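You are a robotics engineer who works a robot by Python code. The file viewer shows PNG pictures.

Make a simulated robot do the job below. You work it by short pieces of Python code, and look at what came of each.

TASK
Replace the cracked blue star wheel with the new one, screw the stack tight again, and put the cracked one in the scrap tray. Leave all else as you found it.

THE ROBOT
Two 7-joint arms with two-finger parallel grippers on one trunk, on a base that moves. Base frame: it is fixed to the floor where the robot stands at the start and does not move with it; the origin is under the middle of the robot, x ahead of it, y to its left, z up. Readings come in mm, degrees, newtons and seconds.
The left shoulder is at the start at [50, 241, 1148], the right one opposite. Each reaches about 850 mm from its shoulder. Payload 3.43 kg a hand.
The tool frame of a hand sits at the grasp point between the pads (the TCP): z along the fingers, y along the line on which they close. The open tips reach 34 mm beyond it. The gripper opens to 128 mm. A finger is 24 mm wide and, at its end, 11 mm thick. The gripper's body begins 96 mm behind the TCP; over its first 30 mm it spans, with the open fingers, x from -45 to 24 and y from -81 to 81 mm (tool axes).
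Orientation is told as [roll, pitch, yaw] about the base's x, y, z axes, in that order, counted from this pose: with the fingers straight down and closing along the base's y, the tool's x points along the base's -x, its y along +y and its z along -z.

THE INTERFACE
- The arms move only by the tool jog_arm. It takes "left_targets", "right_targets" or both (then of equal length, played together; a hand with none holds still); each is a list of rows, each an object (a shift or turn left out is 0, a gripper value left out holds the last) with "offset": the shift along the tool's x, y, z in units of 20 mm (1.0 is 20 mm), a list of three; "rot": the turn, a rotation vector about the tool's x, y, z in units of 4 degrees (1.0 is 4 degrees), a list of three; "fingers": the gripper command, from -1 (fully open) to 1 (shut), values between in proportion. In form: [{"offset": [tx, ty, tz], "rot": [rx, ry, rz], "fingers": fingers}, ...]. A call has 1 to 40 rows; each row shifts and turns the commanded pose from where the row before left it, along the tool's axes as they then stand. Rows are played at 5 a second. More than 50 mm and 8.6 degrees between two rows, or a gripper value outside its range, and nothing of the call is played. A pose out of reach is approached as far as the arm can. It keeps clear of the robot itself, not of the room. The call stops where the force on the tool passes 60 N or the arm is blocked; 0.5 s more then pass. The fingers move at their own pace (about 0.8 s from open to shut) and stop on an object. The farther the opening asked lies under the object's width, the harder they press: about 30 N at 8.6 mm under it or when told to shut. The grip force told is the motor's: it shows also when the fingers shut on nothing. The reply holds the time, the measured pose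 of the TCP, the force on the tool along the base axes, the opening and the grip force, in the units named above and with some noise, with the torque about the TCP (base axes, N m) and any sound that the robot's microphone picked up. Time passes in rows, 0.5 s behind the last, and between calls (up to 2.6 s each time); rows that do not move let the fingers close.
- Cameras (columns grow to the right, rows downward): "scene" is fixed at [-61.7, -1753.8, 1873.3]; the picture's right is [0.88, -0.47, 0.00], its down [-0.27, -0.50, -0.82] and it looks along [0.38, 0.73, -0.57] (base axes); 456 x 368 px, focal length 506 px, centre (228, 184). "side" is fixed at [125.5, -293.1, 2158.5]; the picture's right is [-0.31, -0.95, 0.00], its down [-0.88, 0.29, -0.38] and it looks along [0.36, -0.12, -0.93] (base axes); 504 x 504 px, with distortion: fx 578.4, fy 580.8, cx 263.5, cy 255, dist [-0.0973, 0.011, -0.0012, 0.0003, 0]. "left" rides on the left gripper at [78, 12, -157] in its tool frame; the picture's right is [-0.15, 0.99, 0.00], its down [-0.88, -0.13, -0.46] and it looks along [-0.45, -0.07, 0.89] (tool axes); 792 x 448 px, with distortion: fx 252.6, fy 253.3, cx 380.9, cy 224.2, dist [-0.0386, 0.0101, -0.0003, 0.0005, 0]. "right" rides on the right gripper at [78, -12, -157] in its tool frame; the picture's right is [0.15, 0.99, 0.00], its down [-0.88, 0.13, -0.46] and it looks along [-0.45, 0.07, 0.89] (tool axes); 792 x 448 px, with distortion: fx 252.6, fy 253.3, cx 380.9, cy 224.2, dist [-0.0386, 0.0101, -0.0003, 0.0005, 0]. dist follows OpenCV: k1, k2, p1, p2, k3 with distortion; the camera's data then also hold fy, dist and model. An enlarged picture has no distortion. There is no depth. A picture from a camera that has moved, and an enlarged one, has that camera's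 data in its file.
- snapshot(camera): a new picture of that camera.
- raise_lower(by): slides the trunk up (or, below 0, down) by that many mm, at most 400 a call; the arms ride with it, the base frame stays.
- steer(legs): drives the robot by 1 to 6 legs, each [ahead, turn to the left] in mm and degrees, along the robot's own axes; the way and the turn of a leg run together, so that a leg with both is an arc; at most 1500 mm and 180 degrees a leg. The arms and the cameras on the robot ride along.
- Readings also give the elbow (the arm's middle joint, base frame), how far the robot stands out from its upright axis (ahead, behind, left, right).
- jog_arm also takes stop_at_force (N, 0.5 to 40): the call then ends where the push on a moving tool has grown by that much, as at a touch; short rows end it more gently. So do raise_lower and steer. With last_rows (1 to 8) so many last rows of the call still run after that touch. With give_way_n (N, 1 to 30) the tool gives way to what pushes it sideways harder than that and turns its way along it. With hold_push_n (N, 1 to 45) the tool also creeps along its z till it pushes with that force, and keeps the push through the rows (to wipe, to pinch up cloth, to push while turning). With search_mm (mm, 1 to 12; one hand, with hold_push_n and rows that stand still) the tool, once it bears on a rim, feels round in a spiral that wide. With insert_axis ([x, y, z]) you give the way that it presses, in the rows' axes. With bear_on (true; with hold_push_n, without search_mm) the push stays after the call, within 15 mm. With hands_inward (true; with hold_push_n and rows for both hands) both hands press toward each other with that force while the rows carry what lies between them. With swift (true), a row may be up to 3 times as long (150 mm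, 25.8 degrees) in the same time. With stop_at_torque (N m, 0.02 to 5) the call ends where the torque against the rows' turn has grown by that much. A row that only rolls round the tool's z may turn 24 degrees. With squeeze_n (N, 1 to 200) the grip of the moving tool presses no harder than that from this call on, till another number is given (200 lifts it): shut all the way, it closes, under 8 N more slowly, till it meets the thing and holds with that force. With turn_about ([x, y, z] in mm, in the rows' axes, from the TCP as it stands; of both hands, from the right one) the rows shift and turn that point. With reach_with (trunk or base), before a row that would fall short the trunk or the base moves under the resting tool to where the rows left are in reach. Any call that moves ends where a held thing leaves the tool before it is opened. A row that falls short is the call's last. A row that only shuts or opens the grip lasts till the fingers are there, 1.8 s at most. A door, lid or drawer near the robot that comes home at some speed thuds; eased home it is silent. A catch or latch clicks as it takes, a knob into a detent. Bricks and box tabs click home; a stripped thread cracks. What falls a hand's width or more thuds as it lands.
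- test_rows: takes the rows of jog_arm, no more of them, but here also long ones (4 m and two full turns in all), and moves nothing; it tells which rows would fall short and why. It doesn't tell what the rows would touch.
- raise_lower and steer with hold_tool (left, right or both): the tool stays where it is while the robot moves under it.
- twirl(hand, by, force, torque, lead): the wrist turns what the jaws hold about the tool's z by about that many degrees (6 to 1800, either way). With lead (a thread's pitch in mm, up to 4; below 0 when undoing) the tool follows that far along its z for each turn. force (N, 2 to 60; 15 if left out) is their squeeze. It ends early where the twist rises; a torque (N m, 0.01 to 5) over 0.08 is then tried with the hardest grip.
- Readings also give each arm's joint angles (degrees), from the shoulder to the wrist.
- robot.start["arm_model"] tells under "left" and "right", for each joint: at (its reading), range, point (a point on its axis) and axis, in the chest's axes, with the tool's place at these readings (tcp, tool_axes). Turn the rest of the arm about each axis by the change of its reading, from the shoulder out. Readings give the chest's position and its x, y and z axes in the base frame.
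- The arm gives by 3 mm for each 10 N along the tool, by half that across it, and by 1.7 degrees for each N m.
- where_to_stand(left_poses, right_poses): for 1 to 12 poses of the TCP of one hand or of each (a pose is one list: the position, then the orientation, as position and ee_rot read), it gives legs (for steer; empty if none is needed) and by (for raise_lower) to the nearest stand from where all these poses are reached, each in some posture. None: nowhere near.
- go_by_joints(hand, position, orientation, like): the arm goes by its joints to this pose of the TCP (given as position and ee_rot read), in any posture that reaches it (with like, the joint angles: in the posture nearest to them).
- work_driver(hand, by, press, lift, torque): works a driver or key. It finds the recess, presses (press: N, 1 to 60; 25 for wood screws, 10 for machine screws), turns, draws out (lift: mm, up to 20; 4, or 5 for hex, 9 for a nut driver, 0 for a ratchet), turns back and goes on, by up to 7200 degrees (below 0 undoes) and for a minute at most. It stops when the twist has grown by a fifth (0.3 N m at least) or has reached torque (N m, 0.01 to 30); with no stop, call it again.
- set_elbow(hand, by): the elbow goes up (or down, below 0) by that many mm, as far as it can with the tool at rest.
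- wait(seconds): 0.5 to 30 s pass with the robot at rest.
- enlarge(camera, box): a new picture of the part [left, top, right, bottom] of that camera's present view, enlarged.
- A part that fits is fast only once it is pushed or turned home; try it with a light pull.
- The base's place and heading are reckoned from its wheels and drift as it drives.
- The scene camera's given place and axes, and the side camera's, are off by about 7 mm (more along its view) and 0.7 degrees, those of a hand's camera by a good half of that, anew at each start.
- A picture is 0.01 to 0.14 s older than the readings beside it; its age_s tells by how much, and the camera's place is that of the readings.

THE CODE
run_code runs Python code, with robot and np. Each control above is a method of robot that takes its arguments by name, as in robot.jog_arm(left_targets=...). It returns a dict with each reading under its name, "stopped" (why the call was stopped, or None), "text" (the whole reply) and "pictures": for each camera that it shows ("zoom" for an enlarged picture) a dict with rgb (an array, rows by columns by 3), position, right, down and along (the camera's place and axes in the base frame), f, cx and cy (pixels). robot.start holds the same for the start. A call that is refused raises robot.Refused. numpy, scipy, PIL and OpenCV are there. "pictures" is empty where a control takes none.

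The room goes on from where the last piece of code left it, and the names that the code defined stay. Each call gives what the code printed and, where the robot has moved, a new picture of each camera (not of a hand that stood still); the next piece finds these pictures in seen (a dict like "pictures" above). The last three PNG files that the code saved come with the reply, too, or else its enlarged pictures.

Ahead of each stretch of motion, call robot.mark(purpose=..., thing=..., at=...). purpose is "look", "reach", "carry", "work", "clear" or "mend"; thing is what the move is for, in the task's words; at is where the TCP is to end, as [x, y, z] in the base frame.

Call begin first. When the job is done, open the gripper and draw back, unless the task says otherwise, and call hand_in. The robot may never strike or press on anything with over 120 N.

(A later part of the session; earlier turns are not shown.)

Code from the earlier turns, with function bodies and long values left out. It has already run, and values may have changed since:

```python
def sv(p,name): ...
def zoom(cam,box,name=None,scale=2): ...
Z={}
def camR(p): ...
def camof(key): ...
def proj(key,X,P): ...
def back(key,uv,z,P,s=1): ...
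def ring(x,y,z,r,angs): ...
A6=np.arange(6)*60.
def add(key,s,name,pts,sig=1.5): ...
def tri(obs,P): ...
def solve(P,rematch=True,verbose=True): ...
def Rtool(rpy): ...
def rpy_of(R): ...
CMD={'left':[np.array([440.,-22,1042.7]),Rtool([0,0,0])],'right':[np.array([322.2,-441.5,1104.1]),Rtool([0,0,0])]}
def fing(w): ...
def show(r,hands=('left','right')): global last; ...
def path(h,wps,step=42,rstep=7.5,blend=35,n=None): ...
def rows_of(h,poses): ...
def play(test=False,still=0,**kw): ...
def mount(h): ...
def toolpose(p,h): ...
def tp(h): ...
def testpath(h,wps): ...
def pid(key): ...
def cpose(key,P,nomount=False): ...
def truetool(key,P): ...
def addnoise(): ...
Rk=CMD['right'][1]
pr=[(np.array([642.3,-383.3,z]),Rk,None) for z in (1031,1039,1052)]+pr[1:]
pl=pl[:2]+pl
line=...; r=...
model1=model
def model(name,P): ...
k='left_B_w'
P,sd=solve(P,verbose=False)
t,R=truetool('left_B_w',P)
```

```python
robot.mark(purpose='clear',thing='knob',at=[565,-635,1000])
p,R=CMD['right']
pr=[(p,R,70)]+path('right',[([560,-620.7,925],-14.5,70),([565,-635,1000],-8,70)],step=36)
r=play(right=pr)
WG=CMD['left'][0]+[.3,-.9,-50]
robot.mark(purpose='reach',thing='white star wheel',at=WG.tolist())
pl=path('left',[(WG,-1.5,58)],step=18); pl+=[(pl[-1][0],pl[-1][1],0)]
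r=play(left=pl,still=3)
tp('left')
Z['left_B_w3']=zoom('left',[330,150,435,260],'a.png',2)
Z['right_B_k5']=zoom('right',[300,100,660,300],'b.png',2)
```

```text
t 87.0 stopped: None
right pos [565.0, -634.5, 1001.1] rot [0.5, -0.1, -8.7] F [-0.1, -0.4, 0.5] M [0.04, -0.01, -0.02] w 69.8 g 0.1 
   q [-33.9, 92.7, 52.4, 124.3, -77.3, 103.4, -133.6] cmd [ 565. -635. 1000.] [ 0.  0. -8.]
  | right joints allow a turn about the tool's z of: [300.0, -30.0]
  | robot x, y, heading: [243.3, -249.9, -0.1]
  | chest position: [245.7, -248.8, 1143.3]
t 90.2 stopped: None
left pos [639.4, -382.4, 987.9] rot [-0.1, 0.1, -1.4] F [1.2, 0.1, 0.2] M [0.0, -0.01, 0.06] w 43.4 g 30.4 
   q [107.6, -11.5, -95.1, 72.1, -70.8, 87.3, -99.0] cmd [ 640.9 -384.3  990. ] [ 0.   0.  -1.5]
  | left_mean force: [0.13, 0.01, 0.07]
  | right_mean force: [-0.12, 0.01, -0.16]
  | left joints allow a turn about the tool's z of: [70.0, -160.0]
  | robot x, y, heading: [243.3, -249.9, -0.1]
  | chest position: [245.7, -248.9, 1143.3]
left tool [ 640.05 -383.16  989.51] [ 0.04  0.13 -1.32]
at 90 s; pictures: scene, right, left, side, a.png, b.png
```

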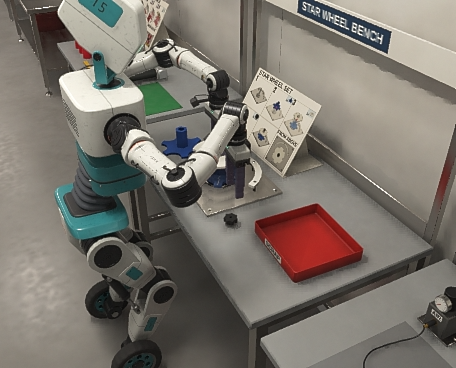

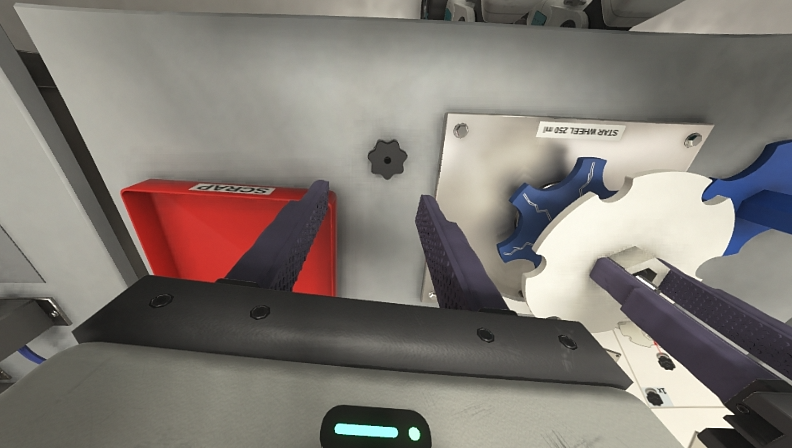

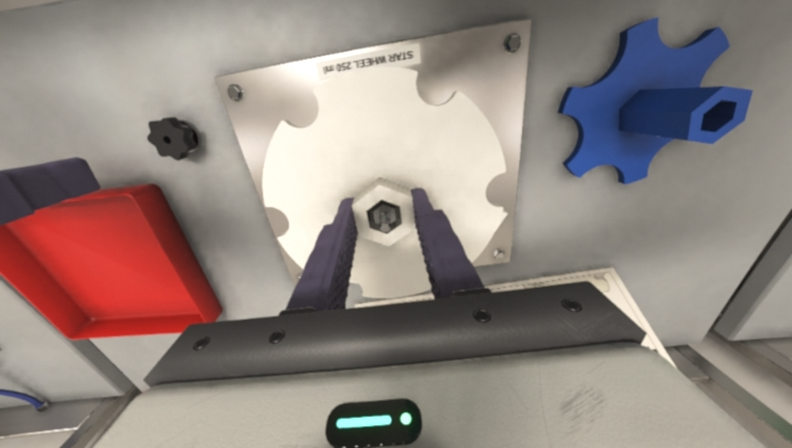

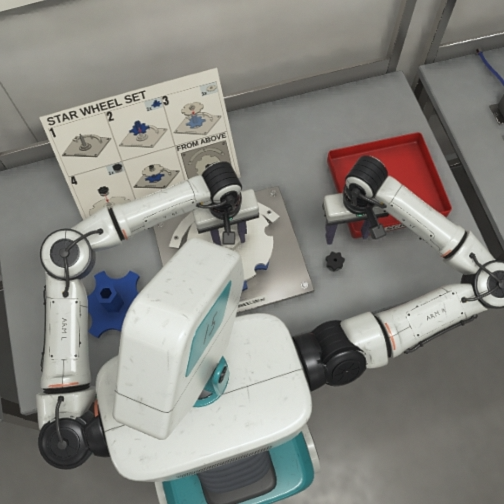

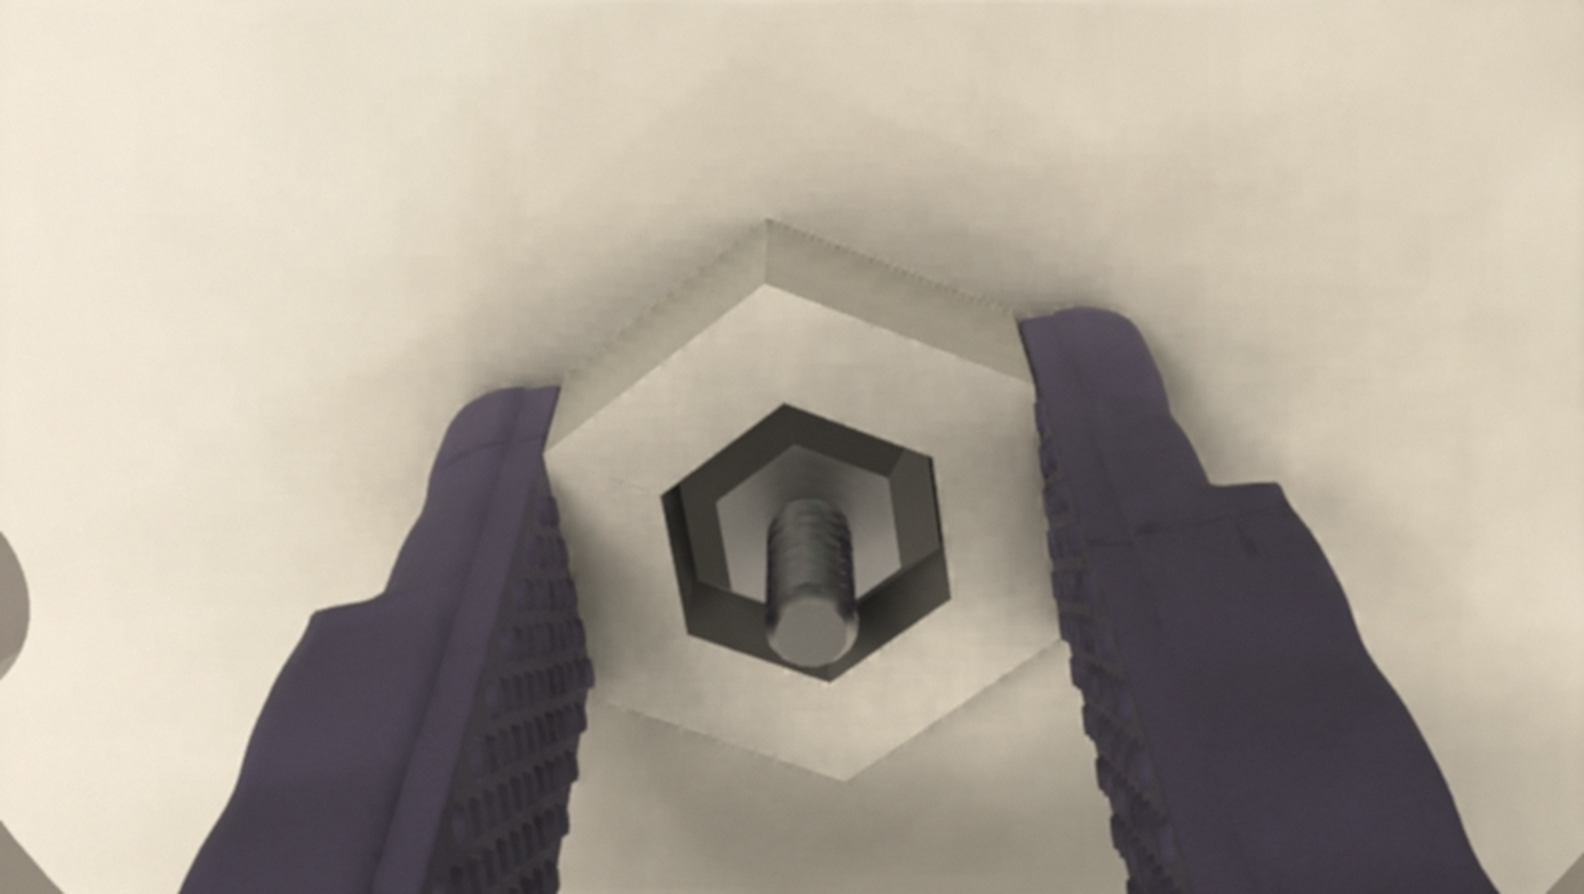

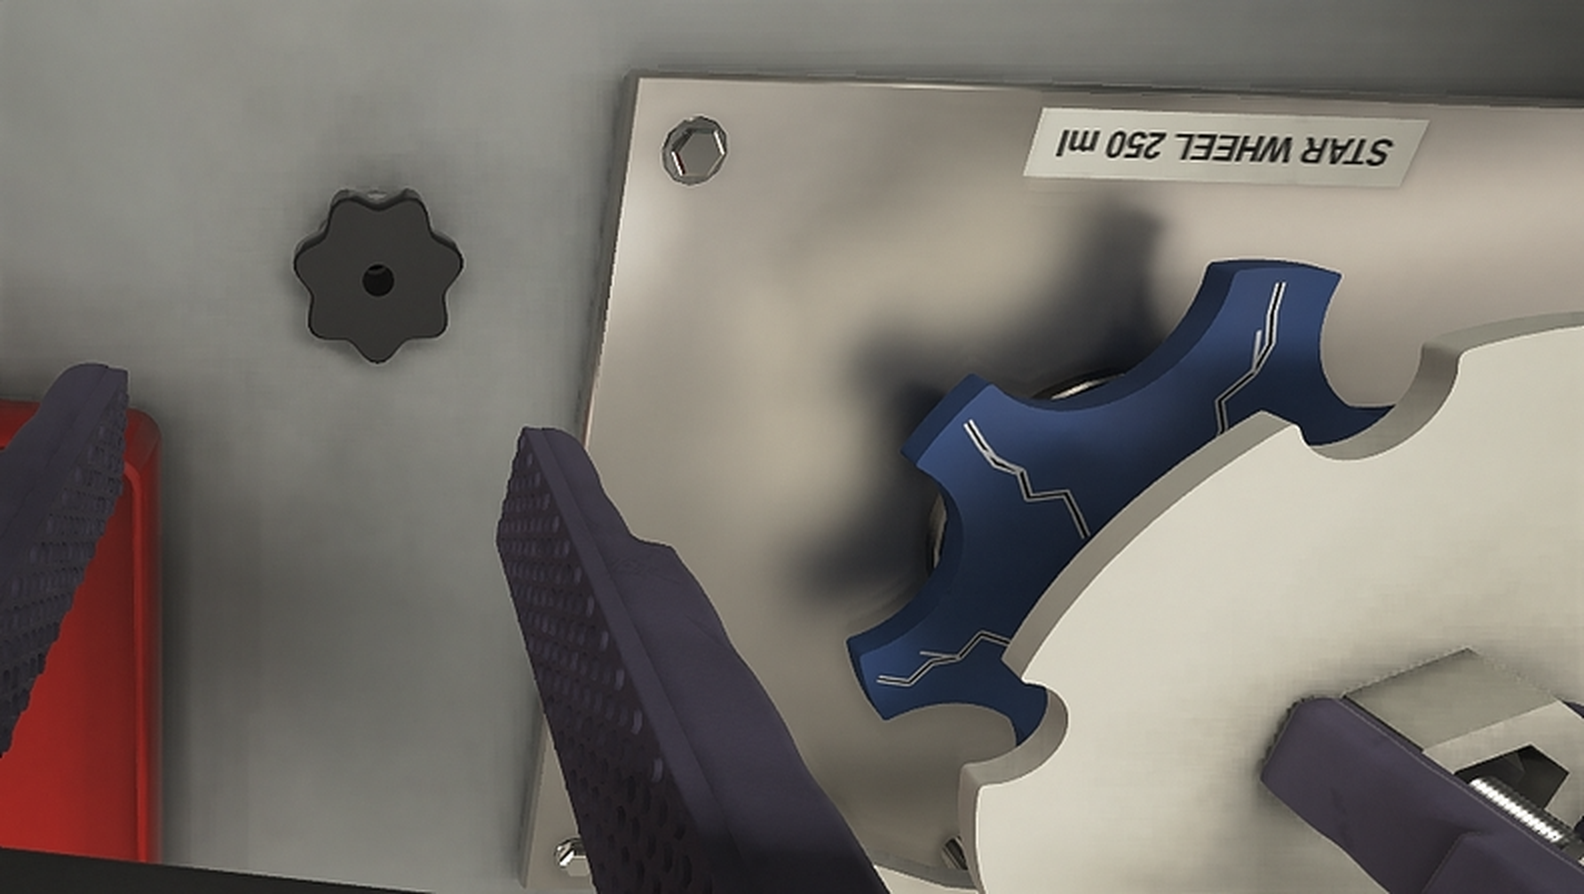

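```python
WP=np.array([772,66,864.])
robot.mark(purpose='carry',thing='white star wheel',at=WP.tolist())
r=play(left=line('left',[0,0,62],13),stop_at_force=12)
tp('left')
Z['left_B_w4']=zoom('left',[330,150,435,260],'a.png',2)
Z['right_B_w4']=zoom('right',[480,130,792,400],'b.png',2)
print(back('side_all',(47,820),818,P,2),back('side_all',(2,480),818,P,2))
```

```text
t 93.3 stopped: None
left pos [638.8, -383.3, 1051.6] rot [0.0, 0.2, -1.5] F [0.3, 0.7, -2.8] M [0.01, -0.01, -0.03] w 43.4 g 29.6 
   q [112.8, -12.1, -90.2, 67.4, -67.3, 94.0, -101.2] cmd [ 640.9 -384.3 1052. ] [ 0.   0.  -1.5]
  | left joints allow a turn about the tool's z of: [70.0, -140.0]
  | robot x, y, heading: [243.3, -249.9, -0.1]
  | chest position: [245.8, -248.9, 1143.3]
left tool [ 641.08 -383.56 1051.38] [ 0.01  0.23 -1.32]
[439.44099689 192.26350475 818.        ] [890.37988392 181.69623643 818.        ]
at 93 s; pictures: scene, left, side, a.png, b.png
```

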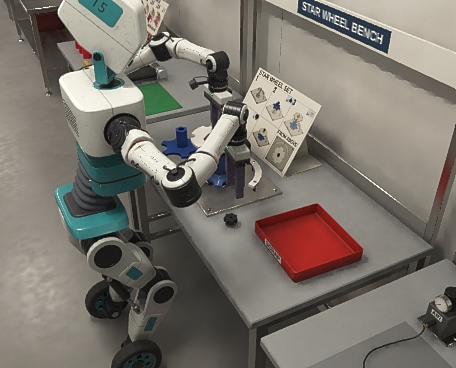

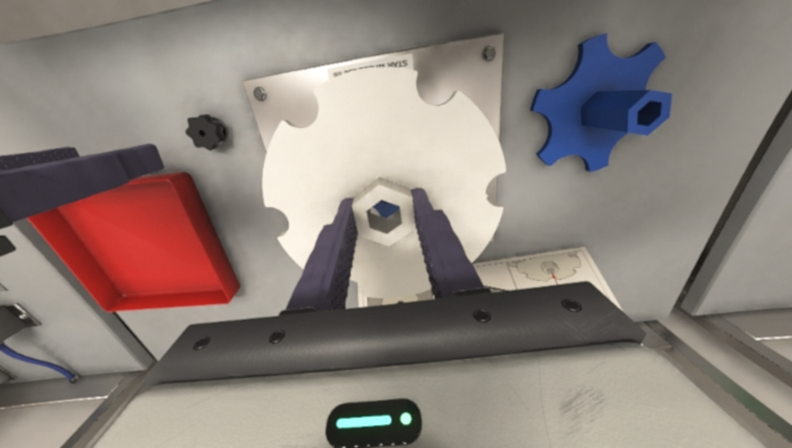

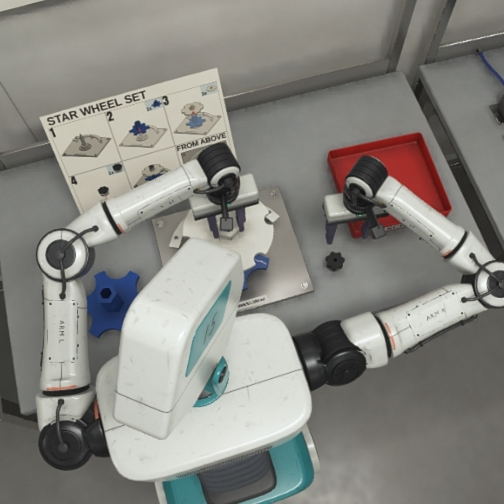

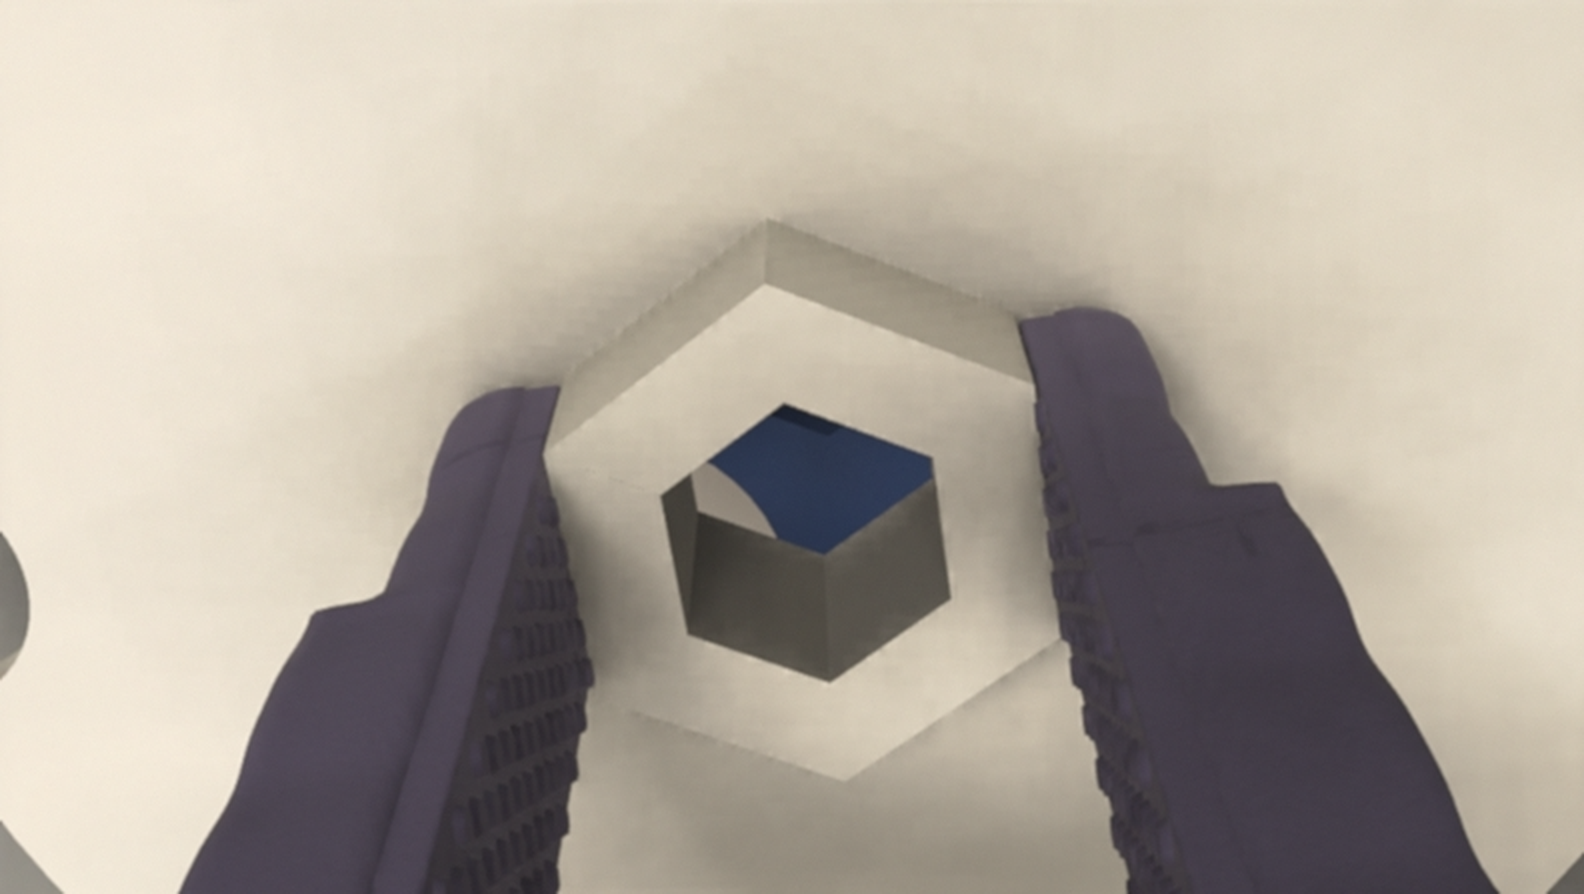

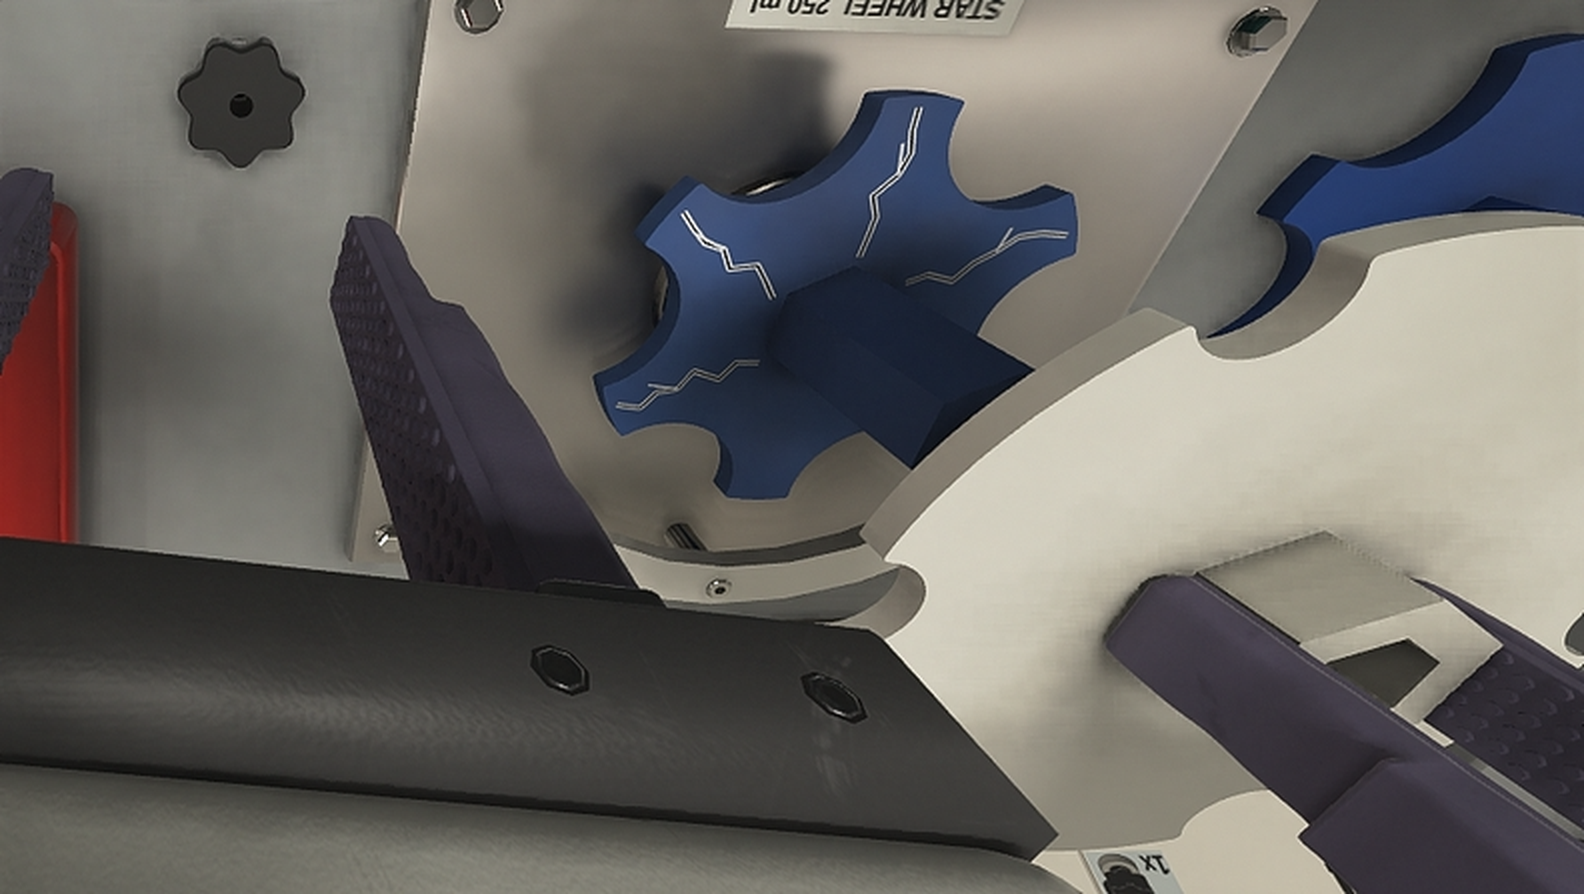

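```python
pl=path('left',[([765,45,1020],-1.5),([772,66,940],-1.5),([772,66,872],-1.5)],blend=50,step=42)
pr=[(CMD['right'][0],CMD['right'][1],None)]*4+path('right',[([620,-460,1040],-3,70),([641.2,-383.4,1020],-1.5,70)],step=34)
rt=play(test=True,left=pl,right=pr)
if 'every row' in rt['text']:
    r=play(left=pl,right=pr)
    if not r['stopped']:
        r=play(left=line('left',[0,0,-12],8),stop_at_force=3)
    tp('left');tp('right')
    Z['right_B_o']=zoom('right',[280,80,480,260],'a.png',2)
    Z['left_B_w5']=zoom('left',[330,150,435,260],'b.png',1)
```

```text
every row is in reach
t 97.0 stopped: None
left pos [772.0, 66.8, 871.8] rot [0.0, 0.1, -1.5] F [0.5, 0.1, -2.0] M [0.0, 0.04, -0.01] w 43.8 g 30.0 
   q [94.5, 48.8, -103.3, 82.9, -85.8, 80.7, -148.0] cmd [772.  66. 872.] [ 0.   0.  -1.5]
right pos [641.3, -385.0, 1023.7] rot [0.5, 0.1, -2.0] F [-0.4, 0.3, 0.0] M [0.03, 0.01, 0.0] w 69.8 g 0.1 
   q [-49.8, 145.7, 64.0, 110.8, -59.5, 78.3, -112.3] cmd [ 641.2 -383.4 1020. ] [ 0.   0.  -1.5]
  | left joints allow a turn about the tool's z of: [20.0, -320.0]
  | right joints allow a turn about the tool's z of: [280.0, -60.0]
  | robot x, y, heading: [243.3, -249.9, -0.1]
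  | chest position: [245.8, -248.8, 1143.5]
t 99.1 stopped: stopped in row 8 (left hand): the force on the tool changed by as much as was asked; the commanded pose now lies on the row's line, as far along as the tool got
left pos [770.7, 68.6, 863.3] rot [0.0, 0.1, -1.5] F [-0.1, 0.4, -1.5] M [-0.02, -0.01, 0.02] w 43.4 g 29.8 
   q [93.4, 49.0, -103.4, 82.8, -86.3, 79.7, -148.1] cmd [770.7  68.6 863.3] [-0.   0.1 -1.5]
  | left joints allow a turn about the tool's z of: [20.0, -320.0]
  | robot x, y, heading: [243.3, -249.9, -0.1]
  | chest position: [245.8, -248.7, 1143.4]
  | stopped in row 8 (left hand): the force on the tool changed by as much as was asked; the commanded pose now lies on the row's line, as far along as the tool got
left tool [772.1   68.06 862.91] [ 0.02  0.14 -1.48]
right tool [ 641.96 -385.58 1022.77] [ 0.44  0.09 -2.05]
at 99 s; pictures: scene, right, left, side, a.png, b.png
```

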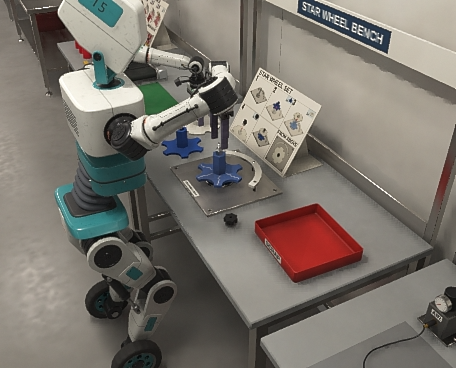

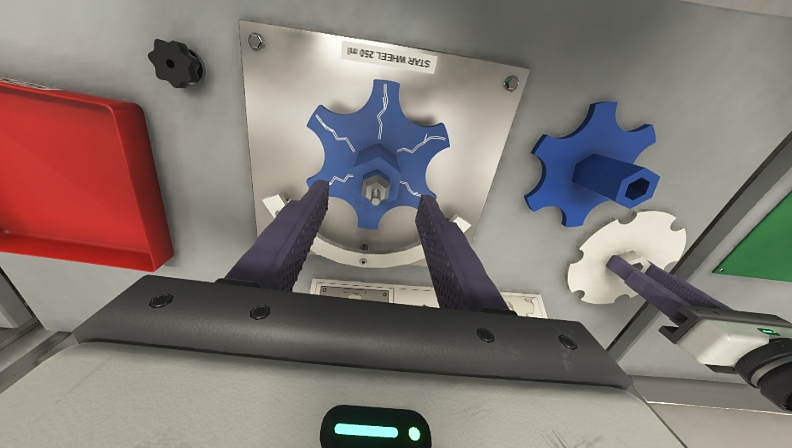

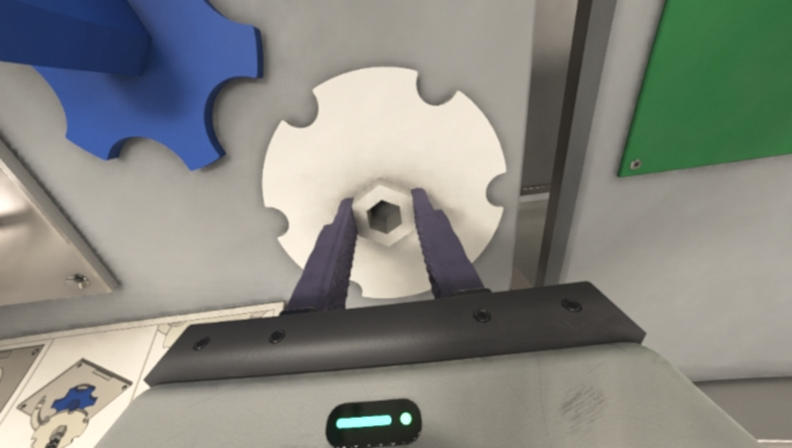

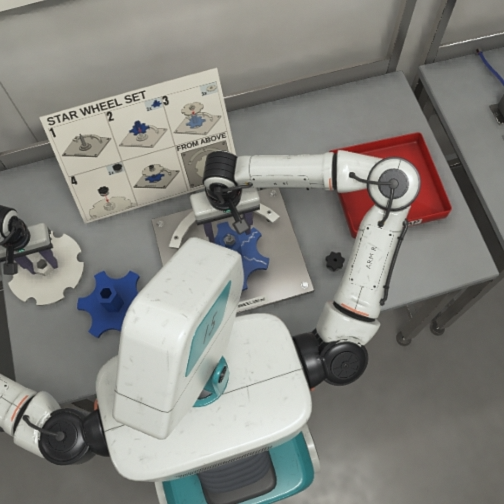

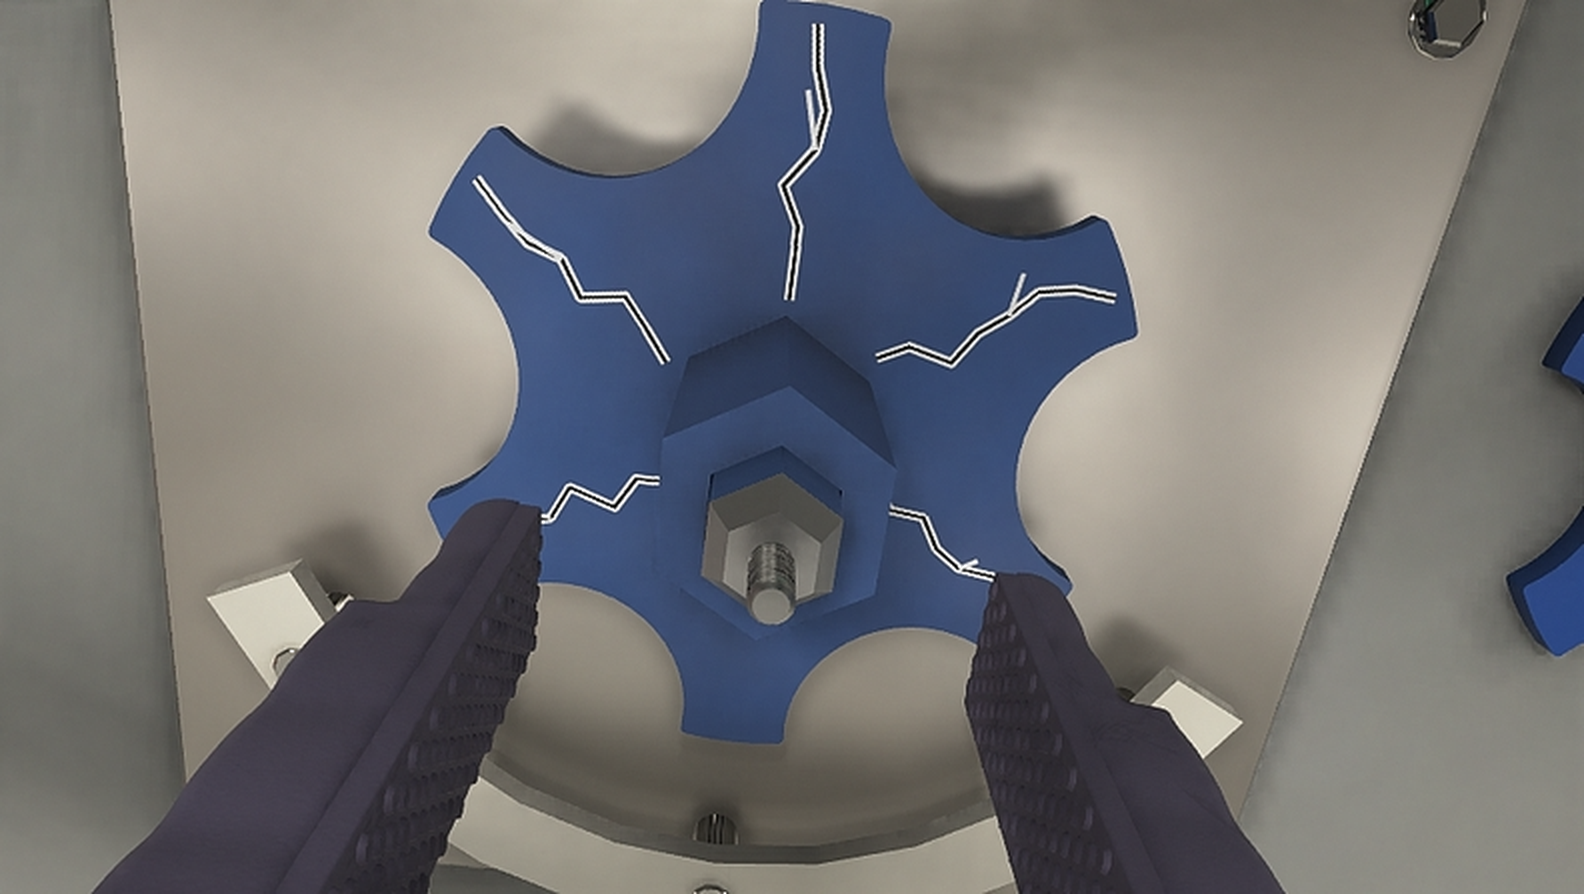

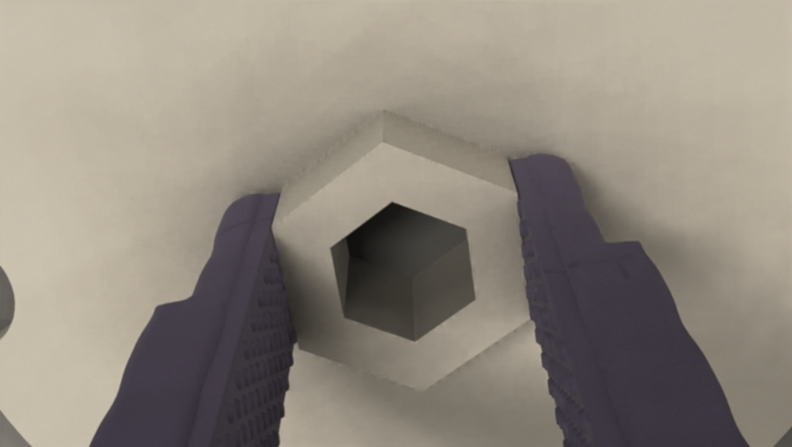

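```python
def play(test=False,still=0,**kw):
    ps={h:kw.pop(h) for h in ('left','right') if h in kw}
    rows={h:rows_of(h,v) for h,v in ps.items()}; n=max(map(len,rows.values()))+still
    for h in rows: rows[h]+=[{'offset':[0,0,0]}]*(n-len(rows[h]))
    a={h+'_targets':v for h,v in rows.items()}
    if test: r=robot.test_rows(**a); print(r['text']); return r
    r=robot.jog_arm(**a,**kw)
    for h,v in ps.items():
        if r['stopped']:
            m=np.array(r[h+'_position']); best=None; p0=CMD[h][0]
            for q,Q,_ in v:
                d=q-p0; u=np.clip((m-p0)@d/max(d@d,1e-9),0,1); x=p0+u*d; e=np.linalg.norm(x-m)
                if best is None or e<best[0]: best=(e,x,Q)
                p0=q
            CMD[h]=[best[1].copy(),best[2].copy()]
        else: CMD[h]=[v[-1][0].copy(),v[-1][1].copy()]
    show(r,tuple(ps)); return r
CMD['left']=[np.array([772,66,863.4]),Rtool([0,0,-1.5])]; WP=CMD['left'][0].copy()
k='right_B_o'
add(k,2,'o.top',[(790,386),(896,468),(878,593),(662,437)],3)
add(k,2,'o.base',[(786,316)],3)
add(k,2,'o.tt',[(892,20),(1106,219),(1138,335),(783,743),(682,732),(428,232),(494,127)],2.5)
add(k,2,'s.top',[(778,510),(821,544),(728,531)],3)
add(k,2,'s.stud',[(771,605)],3)
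k='left_B_w3'
add(k,2,'w.top',[(765,284),(846,782)],3)
add(k,2,'w.in',[(784,403),(933,458),(951,599),(829,683),(688,634),(661,495)],2)
add(k,2,'s.stud',[(811,631)],4)
k='right_B_k5'
for n,q in [('@l1',(1428,120)),('@l2',(1400,186)),('@l3',(1024,175)),('@l4',(1043,107)),('@bnr',(700,153))]: add(k,2,n,[q],2)
add(k,2,'w.tt',[(1297,425),(1460,353),(1023,680),(980,787)],2.5)
addnoise(); P,sd=solve(P,verbose=False)
def rep(): print({n:round(float(P[n]),2) for n in 'sx sy sth wth hth zs sR zst zw zwh zwb zo zt zk nx ny nth bH left_t2 right_t2'.split()})
rep()
t,R=truetool('right_B_o',P); print(t,rpy_of(R),'hubtop-tool',np.array([P['sx'],P['sy'],P['zo']+P['bH']])-t)
t,R=truetool('left_B_w3',P); print(t,rpy_of(R),'white hubtop-tool',np.array([P['sx'],P['sy'],P['zwh']])-t)
```

```text
{'sx': 641.32, 'sy': -383.62, 'sth': -1.44, 'wth': -1.47, 'hth': -1.53, 'zs': 968.47, 'sR': 9.28, 'zst': 988.33, 'zw': 952.12, 'zwh': 972.17, 'zwb': 944.0, 'zo': 857.61, 'zt': 817.92, 'zk': 1004.35, 'nx': 626.69, 'ny': -79.11, 'nth': 12.52, 'bH': 85.91, 'left_t2': 2.77, 'right_t2': 8.61}
[ 642.02096432 -385.45937587 1022.47822621] [ 0.41549881  0.09585425 -2.04550068] hubtop-tool [ -0.69956319   1.83853852 -78.95730194]
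[ 640.0958226  -383.54136518  989.00405396] [ 0.03437451  0.14305996 -1.33103444] white hubtop-tool [  1.22557853  -0.07947216 -16.83503851]
at 99 s; pictures: none, as the robot has not moved
```

```python
robot.mark(purpose='clear',thing='white star wheel',at=[626.7,-79.1,958])
p,R=CMD['left']
pl=[(p,R,72)]+path('left',[([772,66,925],-1.5,72),([700,-6,968],6,72),([626.7,-79.1,958],12.5,72)],blend=25,step=36)
print(np.round([q[0] for q in pl]))
r=play(left=pl)
CMD['right']=[np.array([642.0,-385.5,1022.5]),Rtool([.43,.09,-2.05])]
OG=np.array([641.3,-383.6,938])
pr=path('right',[(OG,-1.45,60)],step=22); pr+=[(pr[-1][0],pr[-1][1],0)]
rt=play(test=True,right=pr+[(OG+[0,0,148],pr[-1][1],0)])
if 'every row' in rt['text']:
    robot.mark(purpose='reach',thing='cracked blue star wheel',at=OG.tolist())
    r=play(right=pr,still=3)
tp('left');tp('right')
Z['right_B_o2']=zoom('right',[310,160,440,290],'a.png',1)
Z['left_B_n']=zoom('left',[270,80,500,270],'b.png',2)
```

```text
[[772.  66. 863.]
 [772.  66. 876.]
 [772.  66. 902.]
 [762.  56. 930.]
 [741.  35. 944.]
 [720.  14. 956.]
 [698.  -8. 965.]
 [676. -30. 965.]
 [653. -53. 962.]
 [635. -70. 959.]
 [627. -79. 958.]]
t 102.2 stopped: None
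left pos [625.8, -76.1, 956.2] rot [-0.1, 0.0, 12.7] F [-0.2, 0.2, 0.1] M [0.01, 0.01, 0.02] w 71.8 g 0.1 
   q [105.4, 46.5, -97.9, 119.8, -79.1, 87.5, -95.0] cmd [626.7 -79.1 958. ] [ 0.   0.  12.5]
  | left joints allow a turn about the tool's z of: [70.0, -270.0]
  | robot x, y, heading: [243.3, -249.9, -0.1]
  | chest position: [245.6, -248.8, 1142.8]
every row is in reach
t 105.1 stopped: None
right pos [640.4, -384.2, 938.9] rot [0.0, -0.1, -1.6] F [0.2, -0.1, 0.4] M [-0.04, -0.03, -0.04] w 43.8 g 30.0 
   q [-59.2, 146.7, 60.0, 114.8, -70.9, 69.6, -107.2] cmd [ 641.3 -383.6  938. ] [ 0.   0.  -1.4]
  | left_mean force: [-0.11, 0.02, -0.23]
  | right_mean force: [-0.17, 0.07, -0.03]
  | right joints allow a turn about the tool's z of: [280.0, -60.0]
  | robot x, y, heading: [243.3, -249.9, -0.1]
  | chest position: [244.7, -248.8, 1144.7]
left tool [625.86 -78.67 956.67] [-0.29  0.14 12.52]
right tool [ 640.92 -383.37  938.7 ] [-0.05 -0.23 -1.61]
at 105 s; pictures: scene, right, left, side, a.png, b.png
```

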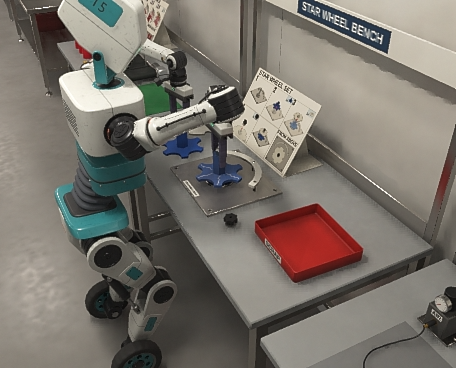

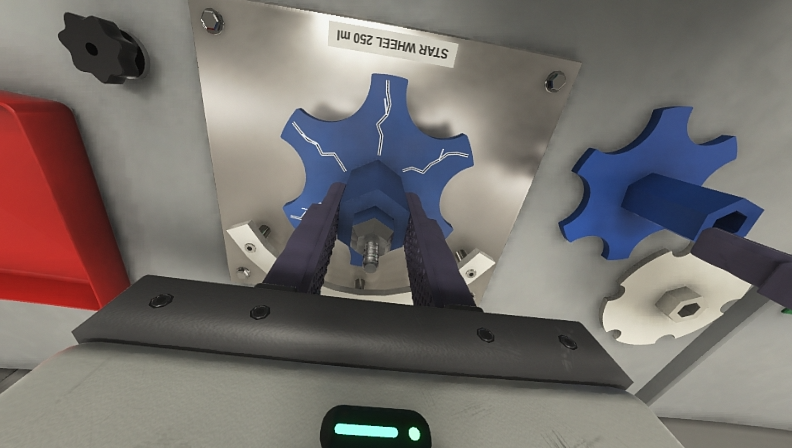

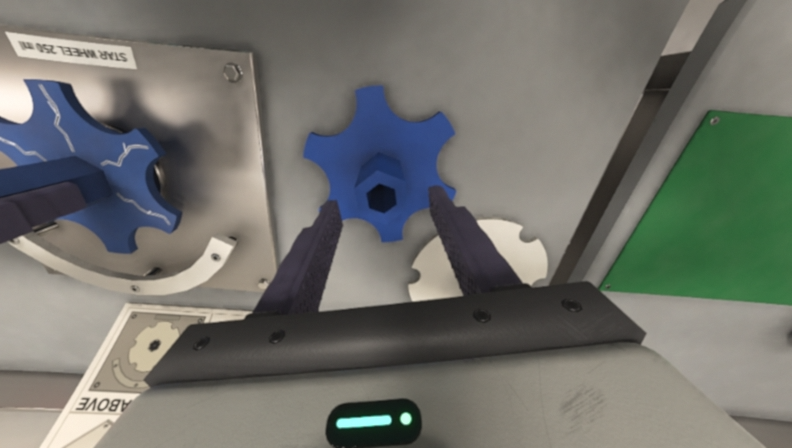

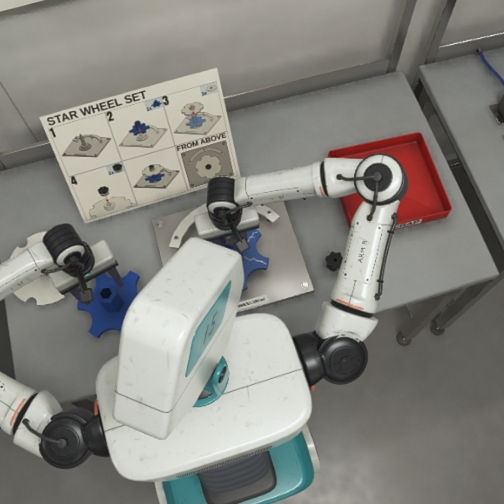

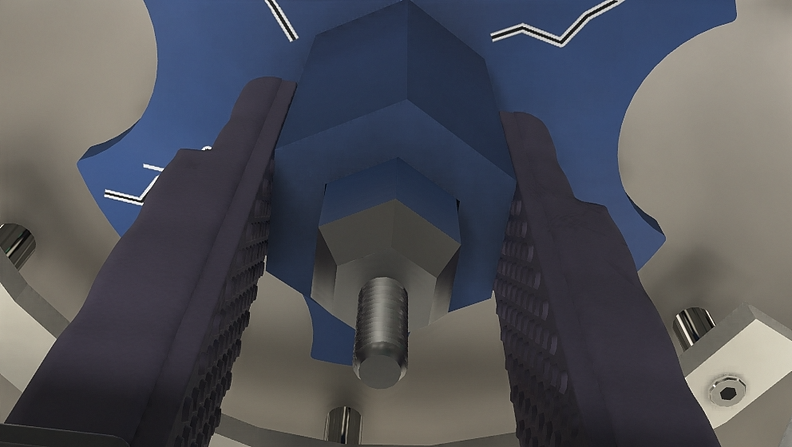

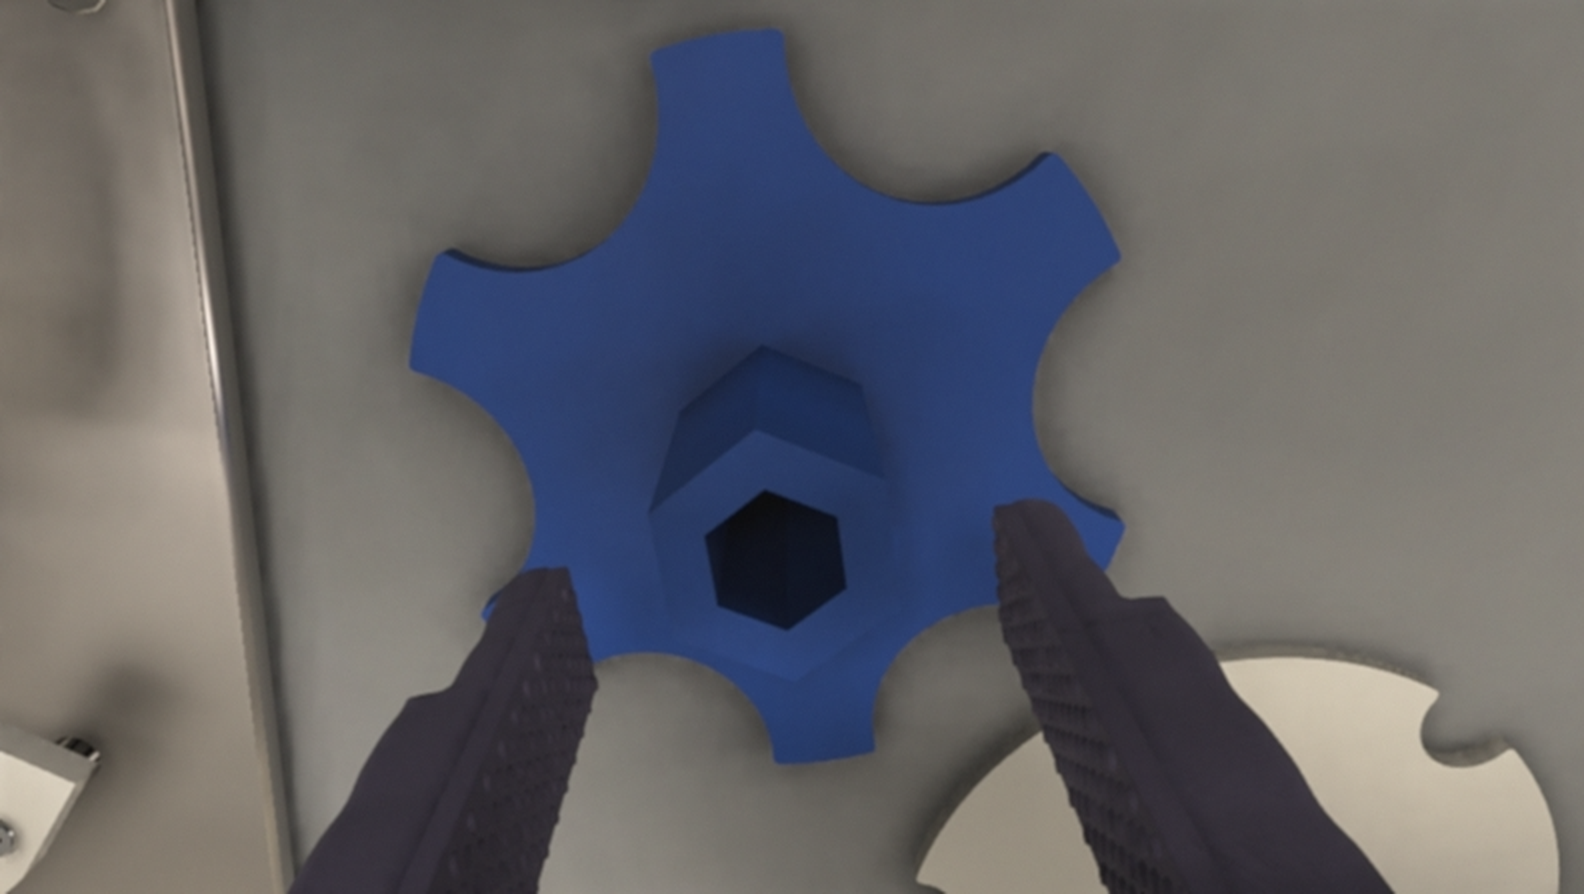

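```python
tc=np.array([tri([('side_tray',2,a),('scene_tray',2,b)],P) for a,b in [((115,293),(517,90)),((668,179),(833,402)),((855,640),(373,558)),((272,774),(102,211))]])
TC=tc.mean(0); print(tc.round(),TC)
robot.mark(purpose='carry',thing='cracked blue star wheel',at=[float(TC[0]),float(TC[1]),902])
r=play(right=line('right',[0,0,146],30),stop_at_force=12)
tp('right')
Z['right_B_o3']=zoom('right',[310,160,440,290],'a.png',1)
Z['scene_o3']=zoom('scene',[175,105,265,195],'b.png',2)
k='left_B_n'
add(k,2,'n.in',[(765,489),(837,517),(847,589),(787,630),(718,605),(705,537)],2)
add(k,2,'n.top',[(756,430),(885,479),(649,514)],3)
add(k,2,'n.base',[(763,345),(862,385),(680,411)],3)
add(k,2,'n.tt',[(650,53),(783,29),(1055,154),(1121,260),(1125,526),(875,751),(776,764),(409,368),(440,255)],2.5)
addnoise(); P,sd=solve(P,verbose=False); rep()
t,R=truetool('left_B_n',P); print(t,rpy_of(R),'hubtop-tool',np.array([P['nx'],P['ny'],P['zt']+P['bH']])-t)
```

```text
[[ 841. -707.  864.]
 [ 823. -961.  863.]
 [ 590. -943.  862.]
 [ 609. -690.  863.]] [ 715.86584291 -825.15285374  863.08618424]
t 111.5 stopped: None
right pos [641.5, -384.1, 1086.7] rot [0.0, -0.1, -1.6] F [-0.7, 0.5, -2.4] M [-0.01, 0.01, 0.02] w 43.8 g 29.7 
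   q [-45.7, 146.5, 69.0, 105.1, -54.0, 87.0, -114.7] cmd [ 641.3 -383.6 1084. ] [ 0.   0.  -1.4]
  | right joints allow a turn about the tool's z of: [280.0, -60.0]
  | robot x, y, heading: [243.3, -249.9, -0.1]
  | chest position: [244.8, -248.9, 1144.3]
right tool [ 640.79 -385.47 1085.95] [ 0.01 -0.11 -1.61]
{'sx': 641.19, 'sy': -383.8, 'sth': -1.44, 'wth': -1.47, 'hth': -1.53, 'zs': 968.68, 'sR': 9.27, 'zst': 988.51, 'zw': 952.34, 'zwh': 972.37, 'zwb': 944.22, 'zo': 857.93, 'zt': 818.35, 'zk': 1004.52, 'nx': 626.54, 'ny': -79.66, 'nth': 12.51, 'bH': 85.81, 'left_t2': 2.91, 'right_t2': 8.7}
[626.07077305 -77.59219555 956.55425601] [-0.26313642  0.12658879 12.56441901] hubtop-tool [  0.46793338  -2.06891019 -52.39211038]
at 112 s; pictures: scene, right, side, a.png, b.png
```

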